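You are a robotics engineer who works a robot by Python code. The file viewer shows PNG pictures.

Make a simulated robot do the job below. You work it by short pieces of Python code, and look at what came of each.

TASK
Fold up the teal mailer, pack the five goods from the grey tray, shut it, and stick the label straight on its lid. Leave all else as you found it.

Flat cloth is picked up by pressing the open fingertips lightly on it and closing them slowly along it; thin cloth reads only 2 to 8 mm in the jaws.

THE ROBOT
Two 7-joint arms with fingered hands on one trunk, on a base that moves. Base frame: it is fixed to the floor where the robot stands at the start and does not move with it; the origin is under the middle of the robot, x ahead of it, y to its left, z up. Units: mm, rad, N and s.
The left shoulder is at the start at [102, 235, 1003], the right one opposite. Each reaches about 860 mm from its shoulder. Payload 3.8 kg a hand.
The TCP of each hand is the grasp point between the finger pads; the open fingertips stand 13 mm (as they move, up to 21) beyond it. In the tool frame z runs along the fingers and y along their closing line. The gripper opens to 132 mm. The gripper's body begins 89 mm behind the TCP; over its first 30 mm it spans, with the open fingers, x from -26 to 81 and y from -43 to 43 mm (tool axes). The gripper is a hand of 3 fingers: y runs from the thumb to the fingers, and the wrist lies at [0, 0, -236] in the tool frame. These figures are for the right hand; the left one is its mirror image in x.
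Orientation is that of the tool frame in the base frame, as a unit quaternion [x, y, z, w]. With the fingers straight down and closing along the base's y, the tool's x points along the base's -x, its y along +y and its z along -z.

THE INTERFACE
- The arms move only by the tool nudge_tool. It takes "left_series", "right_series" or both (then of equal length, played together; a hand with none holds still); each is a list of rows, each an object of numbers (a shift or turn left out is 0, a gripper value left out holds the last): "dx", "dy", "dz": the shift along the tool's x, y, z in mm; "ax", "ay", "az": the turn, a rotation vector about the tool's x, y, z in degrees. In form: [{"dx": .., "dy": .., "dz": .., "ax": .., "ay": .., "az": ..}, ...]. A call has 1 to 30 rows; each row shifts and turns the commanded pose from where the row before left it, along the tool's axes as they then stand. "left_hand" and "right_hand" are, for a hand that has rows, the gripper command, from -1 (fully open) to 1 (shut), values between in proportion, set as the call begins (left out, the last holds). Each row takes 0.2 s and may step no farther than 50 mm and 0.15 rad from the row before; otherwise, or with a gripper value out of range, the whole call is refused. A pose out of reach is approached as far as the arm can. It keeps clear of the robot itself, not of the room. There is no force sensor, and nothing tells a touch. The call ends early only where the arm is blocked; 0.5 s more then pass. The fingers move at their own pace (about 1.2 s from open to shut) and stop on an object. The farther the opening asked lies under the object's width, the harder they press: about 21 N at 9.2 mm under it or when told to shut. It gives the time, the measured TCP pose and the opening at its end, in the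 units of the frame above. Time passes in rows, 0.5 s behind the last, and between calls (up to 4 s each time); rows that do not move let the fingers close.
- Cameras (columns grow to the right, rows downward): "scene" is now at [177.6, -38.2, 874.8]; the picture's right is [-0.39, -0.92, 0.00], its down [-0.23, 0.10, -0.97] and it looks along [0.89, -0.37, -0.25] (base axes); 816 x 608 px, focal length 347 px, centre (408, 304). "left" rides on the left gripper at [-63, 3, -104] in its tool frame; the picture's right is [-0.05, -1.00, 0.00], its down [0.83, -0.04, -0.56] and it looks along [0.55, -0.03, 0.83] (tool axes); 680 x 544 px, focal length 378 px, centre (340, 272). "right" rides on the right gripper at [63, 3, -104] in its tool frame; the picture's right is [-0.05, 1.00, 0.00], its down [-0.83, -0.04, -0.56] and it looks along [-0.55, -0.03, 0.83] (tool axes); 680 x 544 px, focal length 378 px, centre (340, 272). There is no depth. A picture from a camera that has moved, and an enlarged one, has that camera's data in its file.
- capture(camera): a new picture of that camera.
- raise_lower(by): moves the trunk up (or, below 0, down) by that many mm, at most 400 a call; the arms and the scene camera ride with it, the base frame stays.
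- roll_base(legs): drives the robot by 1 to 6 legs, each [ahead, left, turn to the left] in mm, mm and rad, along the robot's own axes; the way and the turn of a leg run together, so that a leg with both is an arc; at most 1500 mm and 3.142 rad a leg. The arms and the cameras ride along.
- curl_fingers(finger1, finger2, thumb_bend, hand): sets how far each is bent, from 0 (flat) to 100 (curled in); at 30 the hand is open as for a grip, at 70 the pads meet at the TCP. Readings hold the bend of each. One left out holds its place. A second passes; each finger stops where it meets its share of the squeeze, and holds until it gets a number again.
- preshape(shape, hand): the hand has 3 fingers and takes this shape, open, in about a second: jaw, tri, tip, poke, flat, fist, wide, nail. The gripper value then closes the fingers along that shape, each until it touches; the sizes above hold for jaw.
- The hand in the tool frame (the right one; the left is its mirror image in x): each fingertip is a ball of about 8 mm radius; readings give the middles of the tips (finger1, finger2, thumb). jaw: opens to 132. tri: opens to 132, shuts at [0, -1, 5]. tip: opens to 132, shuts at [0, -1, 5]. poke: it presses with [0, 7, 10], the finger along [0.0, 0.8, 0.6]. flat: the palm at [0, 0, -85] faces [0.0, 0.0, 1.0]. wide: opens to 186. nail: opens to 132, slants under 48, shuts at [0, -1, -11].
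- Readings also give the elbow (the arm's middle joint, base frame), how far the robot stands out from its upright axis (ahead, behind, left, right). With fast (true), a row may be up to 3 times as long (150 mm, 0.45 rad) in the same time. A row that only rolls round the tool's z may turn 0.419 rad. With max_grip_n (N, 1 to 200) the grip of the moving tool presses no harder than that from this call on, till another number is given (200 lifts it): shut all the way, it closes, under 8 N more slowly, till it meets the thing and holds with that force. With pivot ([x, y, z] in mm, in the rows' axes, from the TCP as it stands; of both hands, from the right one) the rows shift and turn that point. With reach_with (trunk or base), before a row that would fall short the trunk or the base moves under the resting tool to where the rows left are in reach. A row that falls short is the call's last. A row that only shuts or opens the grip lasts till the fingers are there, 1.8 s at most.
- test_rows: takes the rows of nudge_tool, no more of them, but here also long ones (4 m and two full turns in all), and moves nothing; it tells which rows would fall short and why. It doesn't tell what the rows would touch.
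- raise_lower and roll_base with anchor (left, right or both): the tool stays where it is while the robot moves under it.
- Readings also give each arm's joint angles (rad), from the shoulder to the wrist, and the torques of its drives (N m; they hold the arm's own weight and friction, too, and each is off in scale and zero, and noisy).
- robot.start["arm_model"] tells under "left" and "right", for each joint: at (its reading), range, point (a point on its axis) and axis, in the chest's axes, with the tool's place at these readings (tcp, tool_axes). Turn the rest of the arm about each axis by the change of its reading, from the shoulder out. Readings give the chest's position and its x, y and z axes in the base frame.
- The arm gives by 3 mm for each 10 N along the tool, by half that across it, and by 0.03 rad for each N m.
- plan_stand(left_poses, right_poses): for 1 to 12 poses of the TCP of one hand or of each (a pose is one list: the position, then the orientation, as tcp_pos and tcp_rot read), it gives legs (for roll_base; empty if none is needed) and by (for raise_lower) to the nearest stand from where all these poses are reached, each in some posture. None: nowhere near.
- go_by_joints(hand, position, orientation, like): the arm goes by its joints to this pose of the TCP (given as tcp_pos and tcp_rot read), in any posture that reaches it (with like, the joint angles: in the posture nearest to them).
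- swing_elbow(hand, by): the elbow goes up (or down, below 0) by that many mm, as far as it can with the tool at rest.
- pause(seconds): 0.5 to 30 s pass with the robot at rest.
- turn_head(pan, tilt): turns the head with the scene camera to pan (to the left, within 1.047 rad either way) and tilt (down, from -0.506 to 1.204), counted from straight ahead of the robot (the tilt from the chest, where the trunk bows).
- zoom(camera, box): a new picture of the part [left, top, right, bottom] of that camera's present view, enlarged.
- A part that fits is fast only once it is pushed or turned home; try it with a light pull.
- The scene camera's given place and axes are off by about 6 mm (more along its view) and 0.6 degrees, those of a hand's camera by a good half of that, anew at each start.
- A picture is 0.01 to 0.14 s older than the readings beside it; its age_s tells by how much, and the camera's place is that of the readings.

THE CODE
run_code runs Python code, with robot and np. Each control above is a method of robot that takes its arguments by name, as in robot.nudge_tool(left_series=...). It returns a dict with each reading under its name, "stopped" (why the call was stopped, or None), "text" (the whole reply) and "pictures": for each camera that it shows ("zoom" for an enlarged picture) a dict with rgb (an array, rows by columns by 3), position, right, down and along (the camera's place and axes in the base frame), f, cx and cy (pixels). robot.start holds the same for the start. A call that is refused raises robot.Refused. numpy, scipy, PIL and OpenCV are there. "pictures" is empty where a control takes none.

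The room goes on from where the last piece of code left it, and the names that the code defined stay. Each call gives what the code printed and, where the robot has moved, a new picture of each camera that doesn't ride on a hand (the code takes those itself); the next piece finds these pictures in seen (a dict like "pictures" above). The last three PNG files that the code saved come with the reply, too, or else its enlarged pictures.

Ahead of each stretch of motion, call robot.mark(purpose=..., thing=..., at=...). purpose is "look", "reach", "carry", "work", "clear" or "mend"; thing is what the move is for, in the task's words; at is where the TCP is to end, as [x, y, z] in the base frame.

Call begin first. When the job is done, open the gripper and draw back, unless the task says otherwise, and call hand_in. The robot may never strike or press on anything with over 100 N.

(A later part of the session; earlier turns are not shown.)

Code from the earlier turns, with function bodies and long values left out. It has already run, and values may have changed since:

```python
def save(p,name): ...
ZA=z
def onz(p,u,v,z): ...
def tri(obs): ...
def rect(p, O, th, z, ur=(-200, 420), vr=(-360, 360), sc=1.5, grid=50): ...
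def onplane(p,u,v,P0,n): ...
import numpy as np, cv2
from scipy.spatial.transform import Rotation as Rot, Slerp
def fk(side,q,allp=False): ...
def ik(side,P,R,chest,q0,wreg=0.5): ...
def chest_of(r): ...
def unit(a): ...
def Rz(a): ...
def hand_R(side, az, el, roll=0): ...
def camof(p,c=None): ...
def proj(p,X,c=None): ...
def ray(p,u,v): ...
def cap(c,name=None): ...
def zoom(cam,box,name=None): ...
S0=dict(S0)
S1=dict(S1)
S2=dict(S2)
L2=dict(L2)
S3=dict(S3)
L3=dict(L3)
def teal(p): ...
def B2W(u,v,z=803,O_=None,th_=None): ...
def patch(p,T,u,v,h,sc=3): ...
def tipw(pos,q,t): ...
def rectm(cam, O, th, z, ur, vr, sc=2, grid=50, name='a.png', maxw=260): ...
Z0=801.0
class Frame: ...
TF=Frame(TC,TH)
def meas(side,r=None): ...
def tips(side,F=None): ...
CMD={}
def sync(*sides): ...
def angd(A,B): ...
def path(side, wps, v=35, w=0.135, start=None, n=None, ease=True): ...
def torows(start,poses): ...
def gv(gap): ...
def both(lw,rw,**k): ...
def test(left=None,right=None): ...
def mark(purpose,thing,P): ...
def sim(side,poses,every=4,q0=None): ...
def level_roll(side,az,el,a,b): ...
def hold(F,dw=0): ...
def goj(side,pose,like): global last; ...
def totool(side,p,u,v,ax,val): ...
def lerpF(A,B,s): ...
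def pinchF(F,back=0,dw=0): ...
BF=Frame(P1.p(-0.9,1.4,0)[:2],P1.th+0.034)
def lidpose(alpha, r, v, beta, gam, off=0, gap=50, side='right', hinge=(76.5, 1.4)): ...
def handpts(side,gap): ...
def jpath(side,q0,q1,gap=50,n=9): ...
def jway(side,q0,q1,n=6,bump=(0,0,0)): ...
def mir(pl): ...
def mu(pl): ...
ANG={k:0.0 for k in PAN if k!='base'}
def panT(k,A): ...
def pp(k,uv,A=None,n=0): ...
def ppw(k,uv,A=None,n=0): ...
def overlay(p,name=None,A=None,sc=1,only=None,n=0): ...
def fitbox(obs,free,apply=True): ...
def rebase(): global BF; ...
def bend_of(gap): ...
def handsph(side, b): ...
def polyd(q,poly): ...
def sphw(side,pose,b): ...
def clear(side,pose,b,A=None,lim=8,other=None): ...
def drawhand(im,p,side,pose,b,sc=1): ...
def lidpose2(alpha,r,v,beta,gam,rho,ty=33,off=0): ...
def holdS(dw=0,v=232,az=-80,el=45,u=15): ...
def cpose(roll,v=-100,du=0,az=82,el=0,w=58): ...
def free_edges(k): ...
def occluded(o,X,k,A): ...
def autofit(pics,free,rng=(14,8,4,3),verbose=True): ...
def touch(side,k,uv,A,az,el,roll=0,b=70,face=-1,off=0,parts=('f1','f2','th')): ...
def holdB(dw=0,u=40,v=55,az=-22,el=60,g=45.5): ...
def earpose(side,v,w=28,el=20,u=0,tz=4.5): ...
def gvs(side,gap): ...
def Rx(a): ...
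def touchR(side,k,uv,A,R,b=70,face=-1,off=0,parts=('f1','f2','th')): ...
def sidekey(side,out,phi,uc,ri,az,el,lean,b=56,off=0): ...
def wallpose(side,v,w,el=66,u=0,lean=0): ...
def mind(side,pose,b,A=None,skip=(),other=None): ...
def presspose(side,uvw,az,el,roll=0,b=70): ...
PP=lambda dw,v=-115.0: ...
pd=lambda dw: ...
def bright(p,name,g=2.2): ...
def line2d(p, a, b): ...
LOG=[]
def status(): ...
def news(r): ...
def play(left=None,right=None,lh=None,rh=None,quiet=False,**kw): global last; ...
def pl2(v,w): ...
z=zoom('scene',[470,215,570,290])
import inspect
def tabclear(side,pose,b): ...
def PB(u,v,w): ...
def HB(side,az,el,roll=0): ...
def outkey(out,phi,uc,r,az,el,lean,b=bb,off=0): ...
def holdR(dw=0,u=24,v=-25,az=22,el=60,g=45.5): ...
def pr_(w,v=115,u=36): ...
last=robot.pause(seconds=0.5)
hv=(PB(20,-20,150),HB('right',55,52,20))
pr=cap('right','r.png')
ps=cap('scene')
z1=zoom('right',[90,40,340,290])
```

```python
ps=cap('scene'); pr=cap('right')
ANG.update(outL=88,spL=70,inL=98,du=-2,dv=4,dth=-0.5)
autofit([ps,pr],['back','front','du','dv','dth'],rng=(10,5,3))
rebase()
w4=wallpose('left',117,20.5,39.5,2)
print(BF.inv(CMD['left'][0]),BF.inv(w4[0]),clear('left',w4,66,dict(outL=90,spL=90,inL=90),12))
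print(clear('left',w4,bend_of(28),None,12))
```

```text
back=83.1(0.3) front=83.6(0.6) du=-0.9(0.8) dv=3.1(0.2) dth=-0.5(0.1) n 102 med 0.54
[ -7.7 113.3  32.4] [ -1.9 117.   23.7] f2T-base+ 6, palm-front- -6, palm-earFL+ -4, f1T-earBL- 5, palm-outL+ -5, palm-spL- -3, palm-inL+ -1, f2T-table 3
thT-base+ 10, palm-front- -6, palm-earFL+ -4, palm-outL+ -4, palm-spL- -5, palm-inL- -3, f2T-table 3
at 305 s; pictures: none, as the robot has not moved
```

```python
w4=wallpose('left',116,20.5,45,2)
print(clear('left',w4,66,dict(outL=90,spL=90,inL=90),12))
mark('mend','teal mailer: press the left inner wall out against the ears',w4[0])
play(left=path('left',[w4],v=4),quiet=True)
play(left=[w4]*8,lh=1,max_grip_n=200)
z1=zoom('right',[235,110,335,190]); bright(z1,'a.png')
z1=zoom('right',[90,40,340,290]); bright(z1,'c.png'); pl=cap('left','l.png')
```

```text
f2T-base+ 6, palm-front+ 2, palm-earFL+ 4, f1T-earBL- 4, f1T-outL- 1, palm-spL- 1, palm-inL+ 3, f2T-table 4
left tcp [ -2.7 117.5  26.1] meas-cmd [-1.2  1.5  2.1] [-0.  -0.2  0. ] gap 13.3 q [0.36, 0.36, -0.75, 2.16, -0.24, -1.63, 2.54] tq [7.2, 1.1, 2.3, 4.6, -0.6, 0.4, 0.2]
   tips [[7.7, 126.4, 32.9], [-9.0, 125.6, 15.4], [-1.4, 104.8, 24.8]]
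right tcp [ 20.9 -23.3 149. ] meas-cmd [-0.2 -0.3 -1. ] [ 0.4 -0.1  0.1] gap 0.0 q [0.7, 0.23, -0.22, 1.98, 0.78, -1.78, 1.66] tq [11.8, 1.4, 2.2, 4.2, 0.1, 0.6, -0.0]
   tips [[32.7, -18.7, 152.8], [8.3, -24.5, 143.1], [20.4, -22.4, 147.7]]
at 309 s; pictures: scene, a.png, c.png, l.png
```

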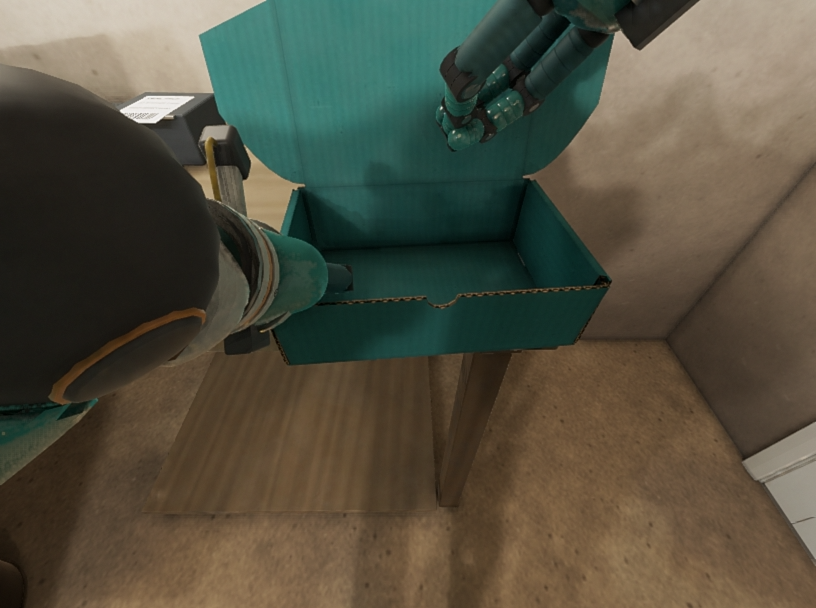

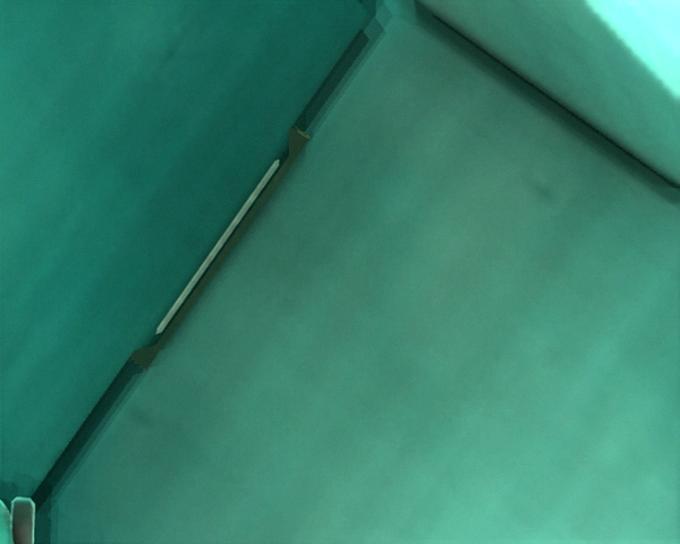

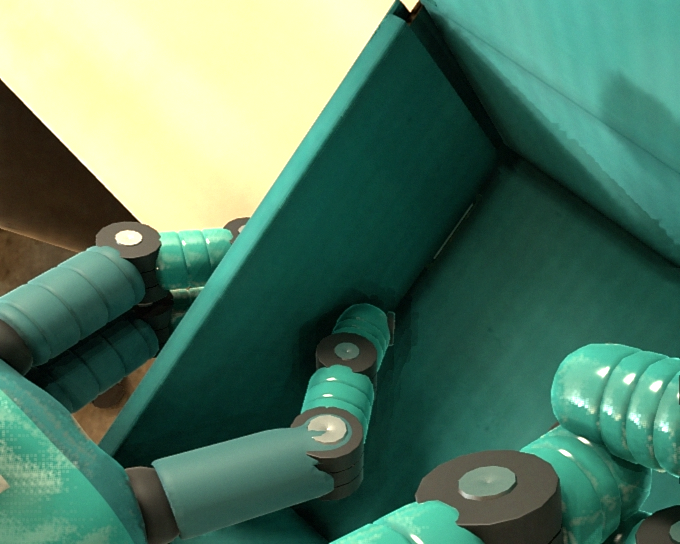

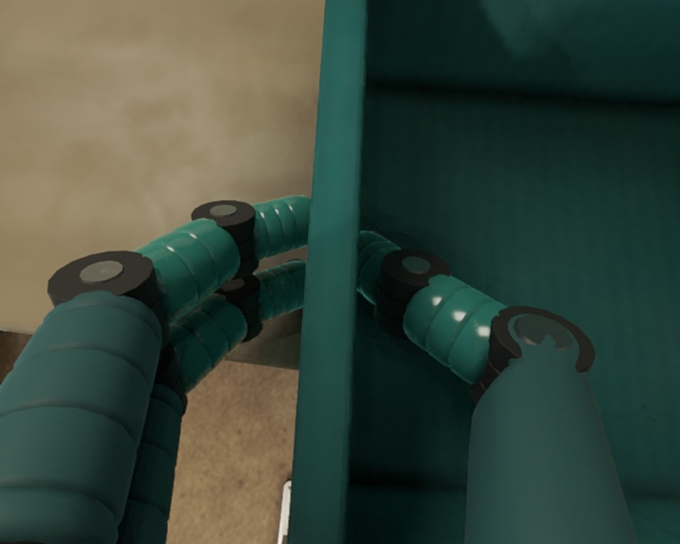

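```python
mark('work','teal mailer: press the left wall top down',pr_(82,110)[0])
P=path('right',[pr_(115,80,38),pr_(96,108,38),pr_(85,111,38)],v=20)
P+=path('right',[pr_(68,108.5,38),pr_(54,106,38)],v=4,start=P[-1]); P+=[P[-1]]
play(right=P,max_grip_n=200)
z1=zoom('right',[220,340,420,500]); bright(z1,'a.png')
pl=cap('left','l.png'); pr=cap('right','r.png')
```

```text
left tcp [ -4.2 116.6  23.5] meas-cmd [-2.6  0.6 -0.5] [-0.  -0.1  0. ] gap 9.9 q [0.36, 0.36, -0.75, 2.16, -0.24, -1.63, 2.54] tq [6.8, -0.2, 1.4, 5.1, -0.0, 0.4, 0.1]
   tips [[7.1, 124.6, 28.8], [-10.2, 125.6, 12.0], [-1.4, 103.2, 21.5]]
right tcp [ 45.8 116.8  83.5] meas-cmd [ 4.4  3.4 16.2] [ 1.3 -0.8  0.2] gap 0.0 q [0.77, -0.02, -0.41, 1.61, 0.58, -1.53, 1.76] tq [-1.8, 2.4, -5.6, -5.1, -0.5, -4.4, -0.2]
   tips [[58.2, 120.6, 86.1], [30.1, 117.5, 84.2], [45.2, 117.8, 82.3]]
at 313 s; pictures: scene, a.png, l.png, r.png
```

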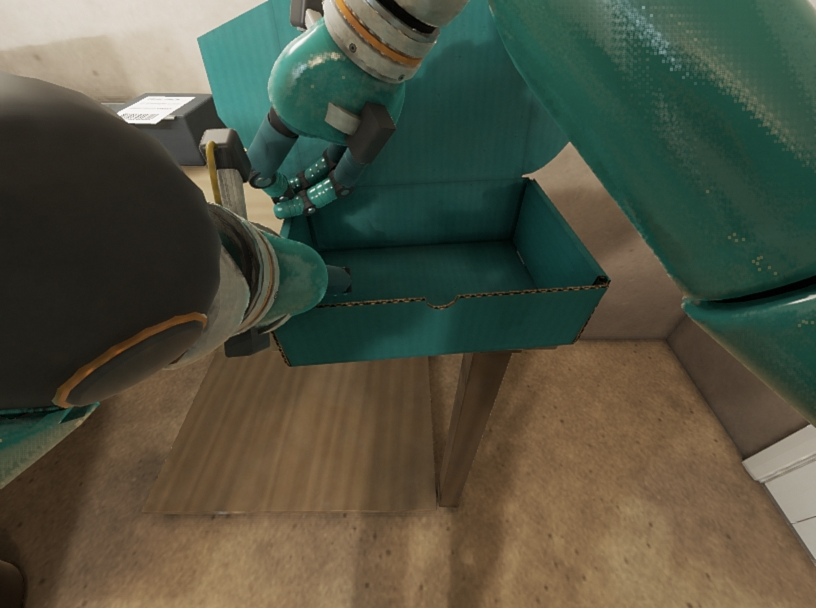

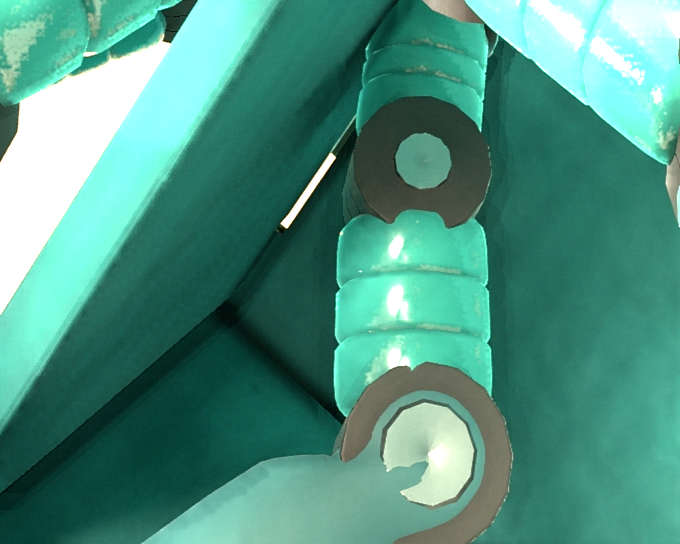

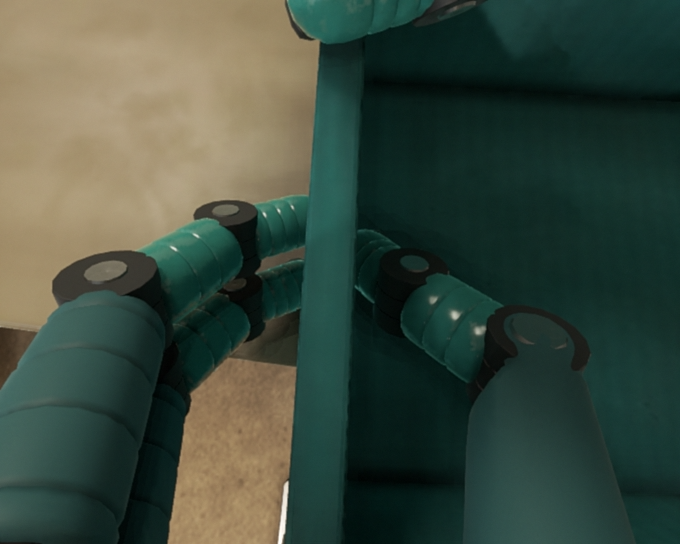

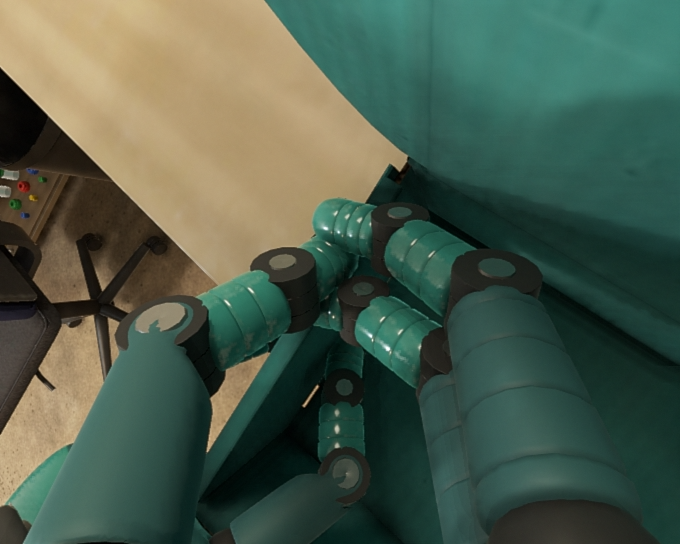

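```python
hv=(PB(10,-30,160),HB('right',52,50,15))
mark('clear','teal mailer: left side wall',hv[0])
play(right=path('right',[pr_(95,106,38),pr_(115,80,38),hv],v=20))
pr=cap('right','r.png')
c=proj(pr,PB(40,110,3)); print(c)
z1=zoom('right',[int(c[0])-50,int(c[1])-40,int(c[0])+50,int(c[1])+40]); bright(z1,'a.png')
ps=cap('scene'); z2=zoom('scene',[470,170,620,300]); bright(z2,'b.png')
```

```text
left tcp [ -2.7 115.9  24.8] meas-cmd [-1.1 -0.1  0.8] [0.1 0.1 0. ] gap 10.0 q [0.36, 0.36, -0.75, 2.16, -0.24, -1.63, 2.54] tq [7.3, 0.5, 1.3, 4.8, -0.6, 0.3, 0.1]
   tips [[8.9, 122.7, 30.2], [-9.0, 122.7, 13.3], [-0.8, 101.9, 22.4]]
right tcp [ 11.7 -28.6 158.7] meas-cmd [ 1.7  1.4 -1.3] [ 0.5  0.1 -0. ] gap 0.0 q [0.67, 0.24, -0.21, 2.07, 0.77, -1.77, 1.66] tq [10.4, 1.7, 1.9, 4.3, -0.0, 0.8, -0.0]
   tips [[24.6, -24.2, 161.2], [-0.7, -28.4, 152.3], [13.2, -28.8, 157.0]]
[266.2 151.1]
at 318 s; pictures: scene, r.png, a.png, b.png
```

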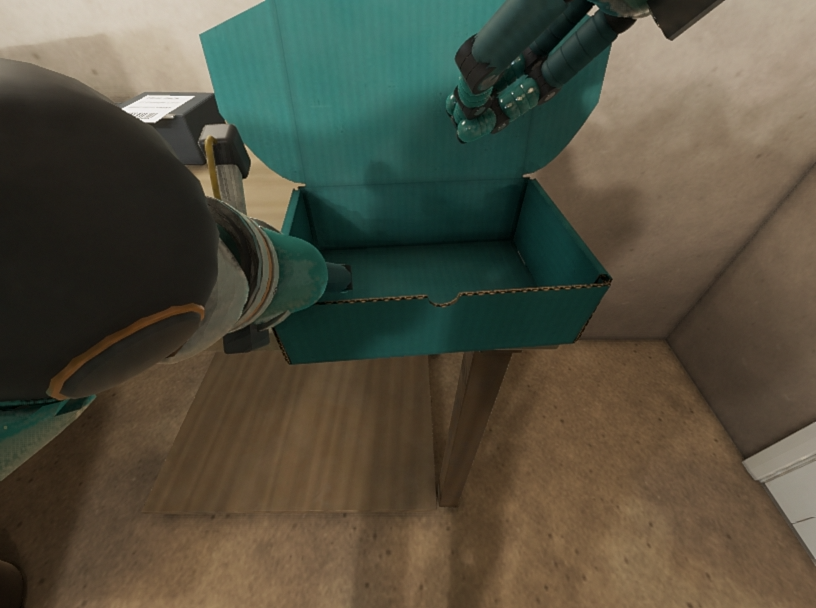

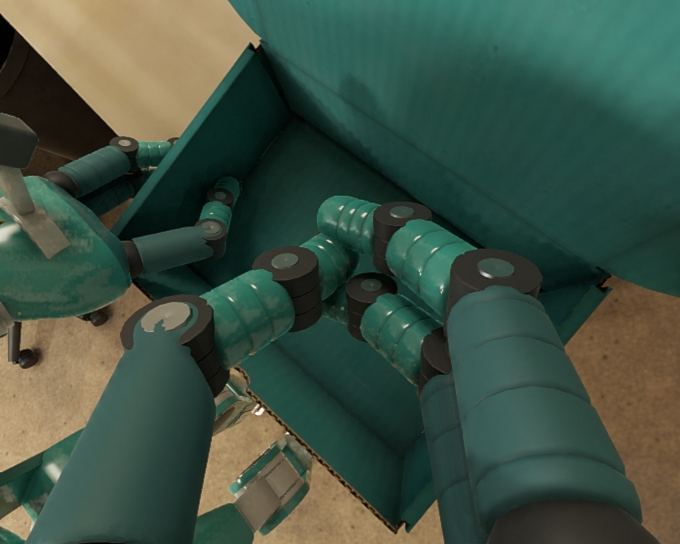

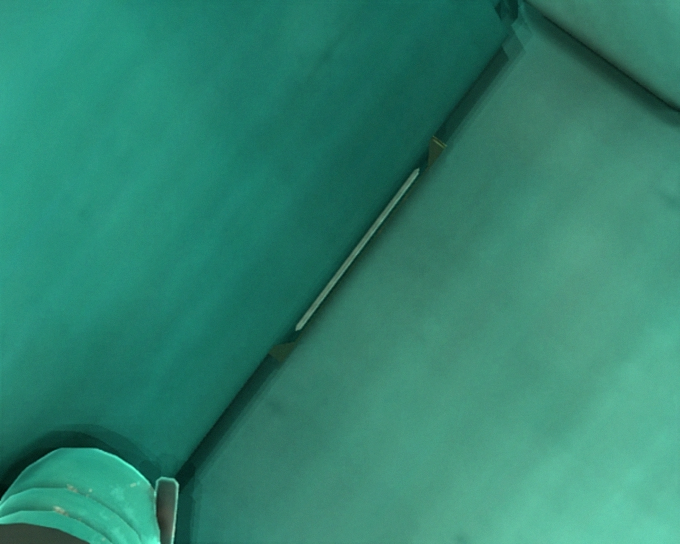

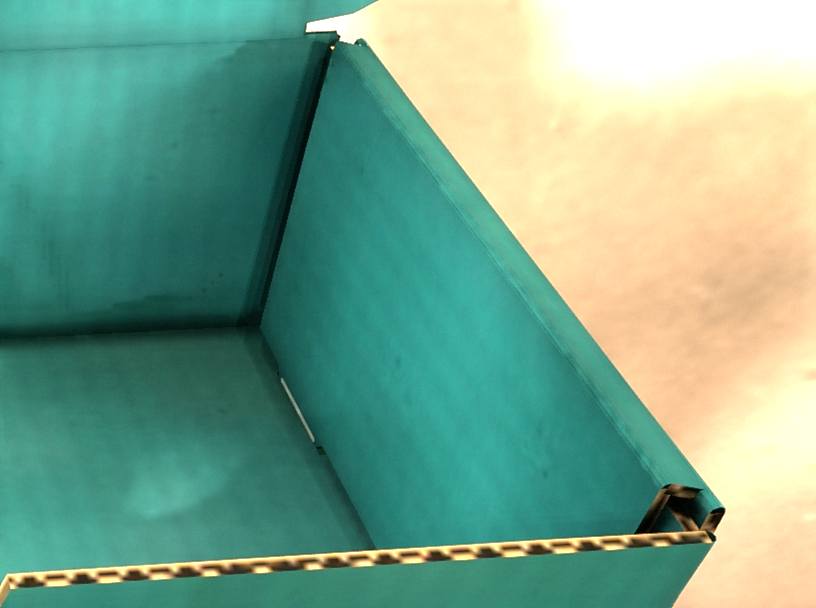

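```python
z2=zoom('scene',[500,230,560,275]); bright(z2,'a.png')
z3=zoom('scene',[570,250,630,295]); bright(z3,'b.png')
print(z2['f'],z2['rgb'].shape, BF.inv(camof(ps)[0]))
ANG.update(outL=90,spL=82,inL=98,spR=82,inR=96,du=0,dv=-2,dth=0)
autofit([ps,pr],['back','front','du','dv','dth'],rng=(8,5,3))
overlay(z3,'c.png')
```

```text
4693.9 (608, 816, 3) [-246.    40.3  239.5]
back=82.0(0.3) front=85.6(0.4) du=1.4(0.5) dv=-3.3(0.3) dth=-0.9(0.1) n 102 med 0.59
at 321 s; pictures: a.png, b.png, c.png
```

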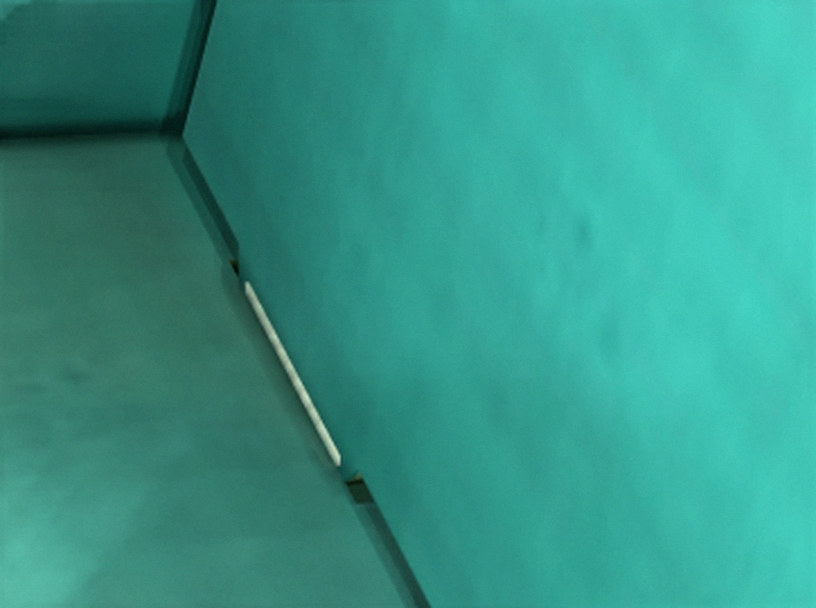

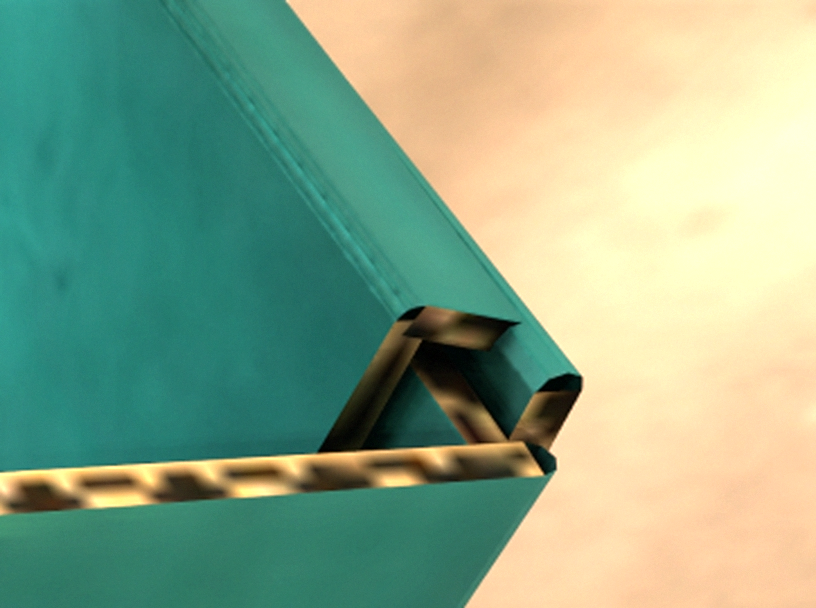

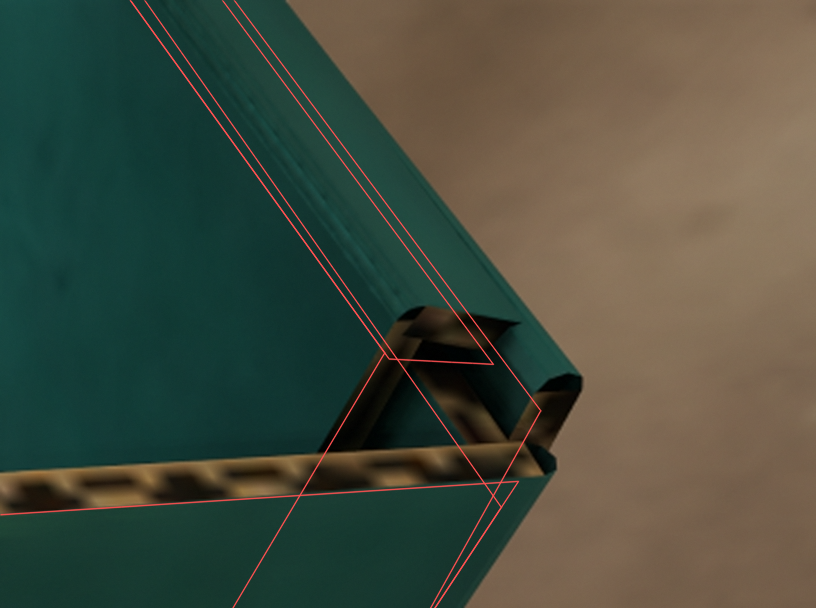

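```python
print([l for t in LOG for l in t.split('\n') if 'click' in l.lower() or 'hear' in l.lower()][:5])
print(last['text'])
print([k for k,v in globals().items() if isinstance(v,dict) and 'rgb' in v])
import os; print(os.listdir('.'))
save(robot.start['pictures']['scene'],'a.png')
```

```text
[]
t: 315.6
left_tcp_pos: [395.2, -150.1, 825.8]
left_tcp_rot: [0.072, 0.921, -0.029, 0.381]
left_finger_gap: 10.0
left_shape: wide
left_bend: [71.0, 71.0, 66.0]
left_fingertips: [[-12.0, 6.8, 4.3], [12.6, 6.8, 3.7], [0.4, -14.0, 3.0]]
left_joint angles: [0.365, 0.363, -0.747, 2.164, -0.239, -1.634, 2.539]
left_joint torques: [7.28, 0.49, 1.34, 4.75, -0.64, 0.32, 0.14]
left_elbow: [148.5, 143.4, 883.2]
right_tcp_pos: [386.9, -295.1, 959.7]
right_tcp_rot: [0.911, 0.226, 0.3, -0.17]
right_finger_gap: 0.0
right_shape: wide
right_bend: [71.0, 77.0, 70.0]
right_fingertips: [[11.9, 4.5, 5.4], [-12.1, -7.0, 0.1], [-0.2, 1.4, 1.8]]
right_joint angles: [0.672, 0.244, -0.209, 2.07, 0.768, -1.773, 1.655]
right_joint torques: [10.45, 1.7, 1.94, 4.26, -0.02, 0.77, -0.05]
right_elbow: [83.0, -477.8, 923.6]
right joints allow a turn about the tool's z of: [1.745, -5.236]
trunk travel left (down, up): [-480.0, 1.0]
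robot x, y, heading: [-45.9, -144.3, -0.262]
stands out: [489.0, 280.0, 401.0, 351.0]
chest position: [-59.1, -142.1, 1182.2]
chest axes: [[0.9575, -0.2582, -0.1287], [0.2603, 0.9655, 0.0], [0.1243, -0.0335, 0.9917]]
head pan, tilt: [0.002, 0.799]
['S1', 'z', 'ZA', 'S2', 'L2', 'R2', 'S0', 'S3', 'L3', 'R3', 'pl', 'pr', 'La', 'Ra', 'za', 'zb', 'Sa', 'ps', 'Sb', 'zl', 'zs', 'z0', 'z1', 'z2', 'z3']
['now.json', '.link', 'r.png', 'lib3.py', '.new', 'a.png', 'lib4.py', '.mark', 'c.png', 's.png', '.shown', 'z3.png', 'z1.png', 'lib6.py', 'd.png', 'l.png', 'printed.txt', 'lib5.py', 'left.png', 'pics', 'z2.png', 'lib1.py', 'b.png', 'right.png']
at 321 s; pictures: a.png
```

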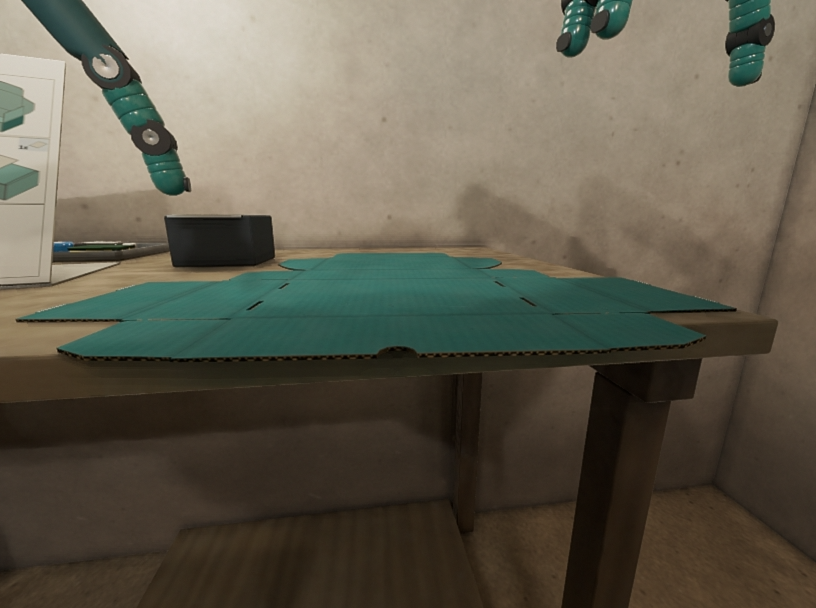

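```python
from PIL import Image
ims=[globals()[k]['rgb'] for k in ['S0','S1','S2','S3']]
M=np.vstack([np.hstack(ims[:2]),np.hstack(ims[2:])]); Image.fromarray(M).save('a.png')
ims=[globals()[k]['rgb'] for k in ['L2','R2','L3','La']]
M=np.vstack([np.hstack(ims[:2]),np.hstack(ims[2:])]); Image.fromarray(M).save('b.png')
for k in ['S0','S1','S2','S3','L2','R2','L3','La']: print(k,np.round(globals()[k]['position']),np.round(globals()[k]['along'],2))
```

```text
S0 [178. -38. 875.] [ 0.9 -0.4 -0.2]
S1 [ 203.   14. 1066.] [ 0.9  0.1 -0.5]
S2 [ 190.  -34. 1046.] [ 0.7 -0.3 -0.7]
S3 [ 143. -197. 1039.] [ 0.7 -0.2 -0.7]
L2 [ 494.   94. 1182.] [-0.6 -0.  -0.8]
R2 [ 278. -273. 1259.] [ 0.6 -0.  -0.8]
L3 [ 459. -184. 1182.] [-0.6  0.1 -0.8]
La [ 296. -310.  954.] [ 0.7 -0.6 -0.5]
at 321 s; pictures: a.png, b.png
```

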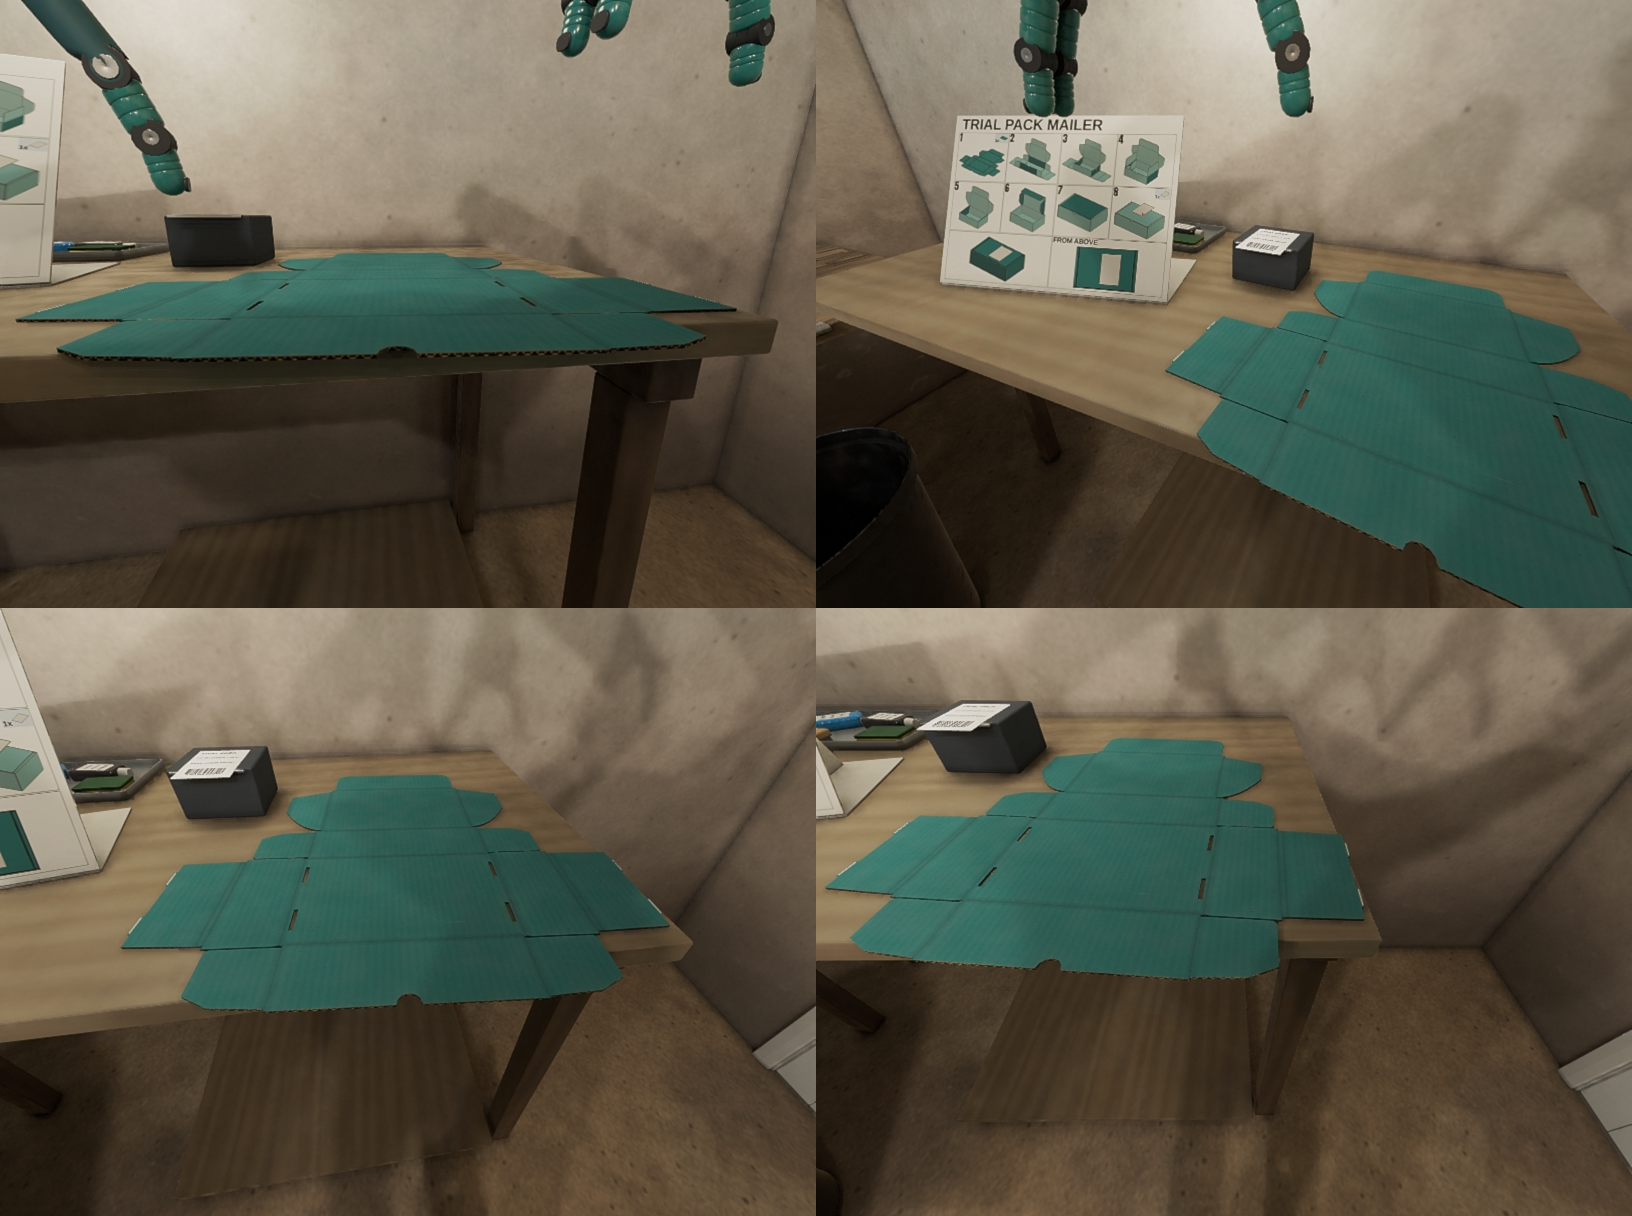

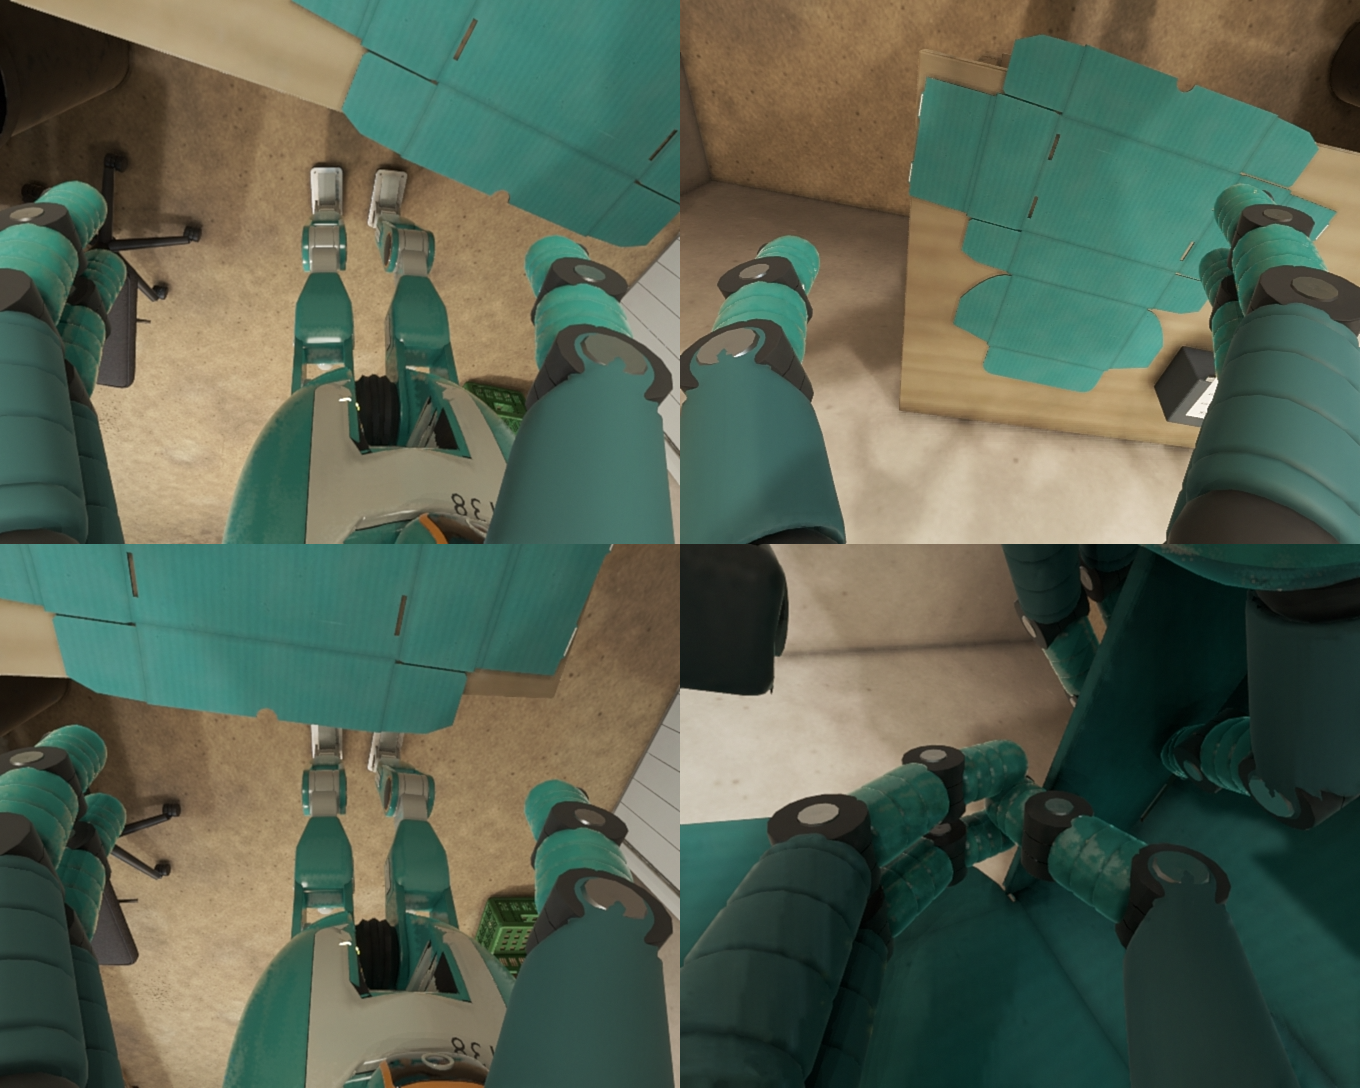

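```python
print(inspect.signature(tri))
def T(P): return TF.inv(np.array(P)).round(0)
def tri2(*obs):
    A=np.zeros((3,3)); b=np.zeros(3); L=[]
    for p,x,y in obs:
        o=camof(p)[0]; d=onz(p,x,y,o[2]-100)-o
        d=d/np.linalg.norm(d)
        if d@np.array(p['along'])<0: d=-d
        M=np.eye(3)-np.outer(d,d); A+=M; b+=M@o; L.append((M,o))
    X=np.linalg.solve(A,b); return X,[round(float(np.linalg.norm(M@(X-o))),1) for M,o in L]
X,e=tri2((S0,64,61),(S1,368,115)); print('top right',T(X),e)
for n,p,x,y in [('bl',S1,123,283),('br',S1,352,302),('br',S2,101,263),('plate br',S1,379,259),('plate br',S3,87,150),('table left front',S1,0,300),('disp fl',S3,130,163),('disp fr',S3,202,165),('disp br',S3,230,138),('tray',S3,104,133),('table back',S3,300,106),('table back',S3,470,107)]:
    print(n,T(onz(p,x,y,Z0+1)))
print('robot',T([-45.9,-144.3,801]),'chest',T(last['chest position']))
# bin rim
print('bin',[T(onz(S1,x,y,z)) for z in (550,650,750) for x,y in [(100,465),(40,428)]])
print('bin L2',[T(onz(L2,x,y,z)) for z in (0,) for x,y in [(128,45),(128,70),(105,97)]])
print('bin L3',[T(onz(L3,x,y,z)) for z in (0,) for x,y in [(68,140),(66,160),(45,180)]])
print('chair feet',[T(onz(L2,x,y,30)) for x,y in [(115,160),(192,233),(158,292),(32,192)]])
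print('feet',[T(onz(L3,x,y,20)) for x,y in [(312,200),(342,205)]],[T(onz(L2,x,y,20)) for x,y in [(312,167),(342,167),(375,170),(407,172)]])
print('mat',[T(onz(S3,x,y,0)) for x,y in [(155,512),(438,512)]],'leg',T(onz(S3,448,505,0)), T(onz(S3,60,425,0)))
```

```text
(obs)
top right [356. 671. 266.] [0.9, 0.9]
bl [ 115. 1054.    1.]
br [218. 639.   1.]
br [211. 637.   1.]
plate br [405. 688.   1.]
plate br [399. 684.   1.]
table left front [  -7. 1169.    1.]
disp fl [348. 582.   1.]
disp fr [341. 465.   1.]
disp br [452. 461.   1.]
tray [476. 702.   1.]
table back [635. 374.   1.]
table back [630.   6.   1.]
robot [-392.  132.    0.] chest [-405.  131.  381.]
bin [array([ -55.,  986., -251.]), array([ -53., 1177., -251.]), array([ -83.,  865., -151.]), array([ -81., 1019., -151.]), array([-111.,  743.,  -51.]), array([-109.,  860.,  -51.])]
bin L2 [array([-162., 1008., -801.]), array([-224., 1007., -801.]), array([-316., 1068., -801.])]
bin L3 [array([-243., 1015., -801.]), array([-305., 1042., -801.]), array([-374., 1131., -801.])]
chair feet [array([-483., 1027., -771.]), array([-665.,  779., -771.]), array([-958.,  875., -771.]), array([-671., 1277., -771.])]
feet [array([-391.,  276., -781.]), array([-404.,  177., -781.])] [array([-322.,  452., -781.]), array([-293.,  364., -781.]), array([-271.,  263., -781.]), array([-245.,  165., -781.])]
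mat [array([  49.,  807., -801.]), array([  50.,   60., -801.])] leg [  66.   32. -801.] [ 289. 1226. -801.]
at 321 s; pictures: none, as the robot has not moved
```

```python
for k in ['z','ZA','za','zb','Sa','Sb','zl','zs']: print(k,np.round(globals()[k]['position']),np.round(globals()[k]['along'],2),round(globals()[k]['f']))
print(os.listdir('pics')[-10:], len(os.listdir('pics')))
im=cv2.resize(S3['rgb'][80:170,0:130],None,fx=7,fy=7,interpolation=cv2.INTER_CUBIC); Image.fromarray(im).save('a.png')
save(ZA,'b.png'); save(z,'c.png')
```

```text
z [ 143. -196. 1039.] [ 0.7 -0.2 -0.7] 2816
ZA [ 203.   14. 1066.] [ 0.9  0.1 -0.5] 2025
za [ 143. -197. 1039.] [ 0.7 -0.2 -0.7] 1152
zb [ 143. -197. 1039.] [ 0.7 -0.2 -0.7] 978
Sa [ 143. -196. 1040.] [ 0.7 -0.2 -0.7] 347
Sb [ 142. -197. 1040.] [ 0.7 -0.2 -0.7] 347
zl [ 293. -320.  955.] [ 0.7 -0.5 -0.6] 4111
zs [ 142. -196. 1040.] [ 0.7 -0.2 -0.7] 2816
['443_scene.json', '000_right.json', '382_right.json', '416_right.json', '225_left.json', '298_scene.json', '120_left.json', '363_scene.json', '085_scene.json', '439_right.json'] 650
at 321 s; pictures: a.png, b.png, c.png
```

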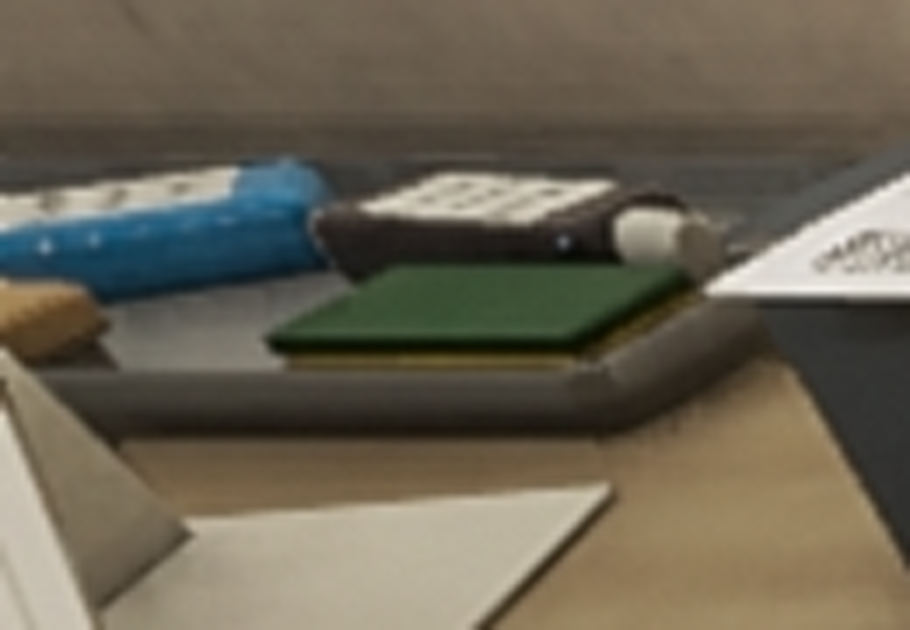

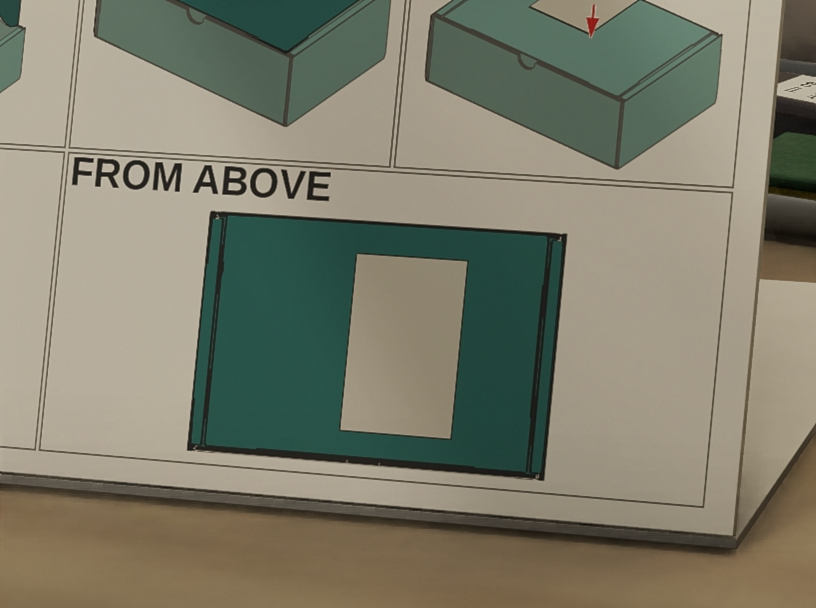

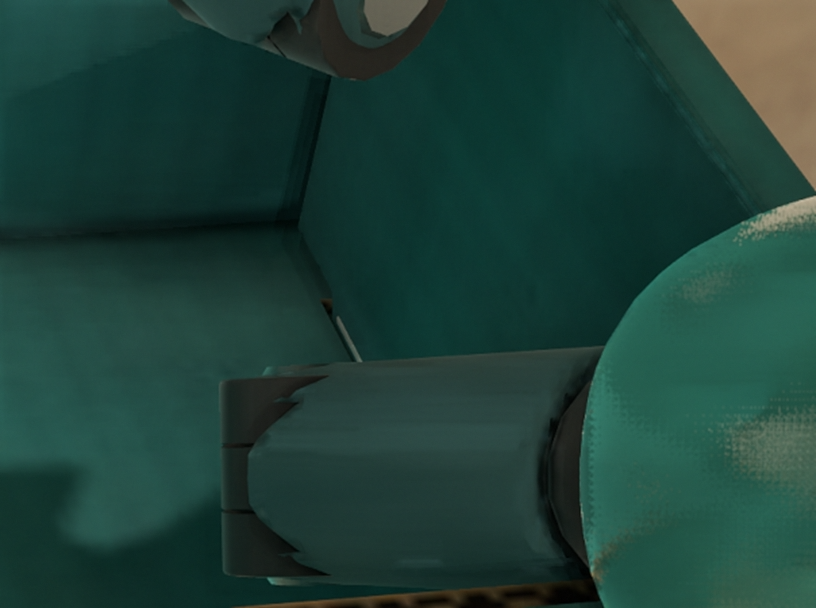

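```python
def c7(x,y): return (x/7.,80+y/7.)
for n,pts,z in [('sponge',[(268,343),(578,347),(688,268),(398,265)],25),('bottle',[(320,215),(440,172),(610,182),(550,222),(710,230)],30),('blue',[(300,160),(320,205),(240,168),(0,200),(0,235)],35),('tan',[(80,285),(105,320),(0,280)],25),('tray bottom',[(120,435),(610,435),(760,355)],0),('tray rim',[(120,375),(590,375),(0,160),(850,158)],20)]:
    print(n,[T(onz(S3,*c7(*p),Z0+z)).tolist() for p in pts])
print(robot.start['text'][:3000])
```

```text
sponge [[426.0, 769.0, 25.0], [424.0, 692.0, 25.0], [480.0, 700.0, 25.0], [482.0, 776.0, 25.0]]
bottle [[505.0, 809.0, 30.0], [541.0, 803.0, 30.0], [532.0, 751.0, 30.0], [499.0, 745.0, 30.0], [493.0, 699.0, 30.0]]
blue [[534.0, 832.0, 35.0], [496.0, 799.0, 35.0], [527.0, 843.0, 35.0], [500.0, 886.0, 35.0], [472.0, 863.0, 35.0]]
tan [[467.0, 847.0, 25.0], [442.0, 821.0, 25.0], [471.0, 870.0, 25.0]]
tray bottom [[435.0, 832.0, 0.0], [435.0, 708.0, 0.0], [490.0, 703.0, 0.0]]
tray rim [[420.0, 803.0, 20.0], [420.0, 689.0, 20.0], [587.0, 970.0, 20.0], [589.0, 724.0, 20.0]]
t: 0.0
left_tcp_pos: [430.5, 91.6, 897.9]
left_tcp_rot: [0.0, 1.0, 0.0, 0.0]
left_finger_gap: 131.9
left_shape: jaw
left_bend: [30.0, 30.0, 30.0]
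left_fingertips: [[-12.1, 73.8, 5.6], [11.3, 73.6, 4.7], [0.4, -74.1, 4.1]]
left_joint angles: [1.932, 0.902, -0.764, 2.016, -1.393, 2.011, 0.003]
left_joint torques: [13.58, 4.64, 4.88, -0.02, -0.01, 0.03, 0.1]
left_elbow: [402.6, 355.4, 1002.5]
right_tcp_pos: [340.7, -277.6, 975.8]
right_tcp_rot: [0.0, 1.0, 0.0, 0.002]
right_finger_gap: 131.6
right_shape: jaw
right_bend: [30.0, 30.0, 30.0]
right_fingertips: [[12.1, 74.2, 5.4], [-12.1, 73.9, 4.8], [0.7, -74.5, 4.3]]
right_joint angles: [1.765, 1.634, -0.387, 2.246, 2.206, -2.011, -0.302]
right_joint torques: [7.35, 4.55, 3.94, -2.17, 0.01, 0.09, -0.01]
right_elbow: [242.4, -520.7, 1067.2]
trunk travel left (down, up): [-300.0, 182.0]
robot x, y, heading: [2.5, -0.3, 0.001]
stands out: [517.0, 289.0, 430.0, 590.0]
chest position: [55.0, 0.7, 1001.3]
chest axes: [[0.8433, 0.0, -0.5375], [0.0, 1.0, 0.0], [0.5375, 0.0, 0.8433]]
head pan, tilt: [-0.396, 0.251]
at 321 s; pictures: none, as the robot has not moved
```

```python
def PT(a,b,w): return TF.p(np.array([a,b,w],float))
def HT(side,az,el,roll=0): return TF.R@hand_R(side,az,el,roll)
def pq(p): return [float(x) for x in p[0]]+[float(x) for x in Rot.from_matrix(p[1]).as_quat()]
for side,pose in [('right',(PT(510,990,20),HT('right',70,45))),('right',(PT(510,990,20),HT('right',0,90))),('left',(PT(510,990,20),HT('left',0,90))),('left',(PT(510,990,20),HT('left',30,45))),('left',(PT(455,738,20),HT('left',20,60)))]:
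    try:
        r=robot.plan_stand(**{side+'_poses':[pq(pose)]}); print(side,r['text'])
    except Exception as e: print(side,e)
```

```text
right legs: [[75.0, 525.0, 0.0], [0.0, 0.0, 1.571]]
by: -200.0
right legs: None
by: None
left legs: None
by: None
left legs: [[75.0, 450.0, 0.0], [0.0, 0.0, -0.524]]
by: -200.0
left legs: [[75.0, 225.0, 0.0], [0.0, 0.0, -0.524]]
by: -200.0
at 325 s; pictures: scene
```

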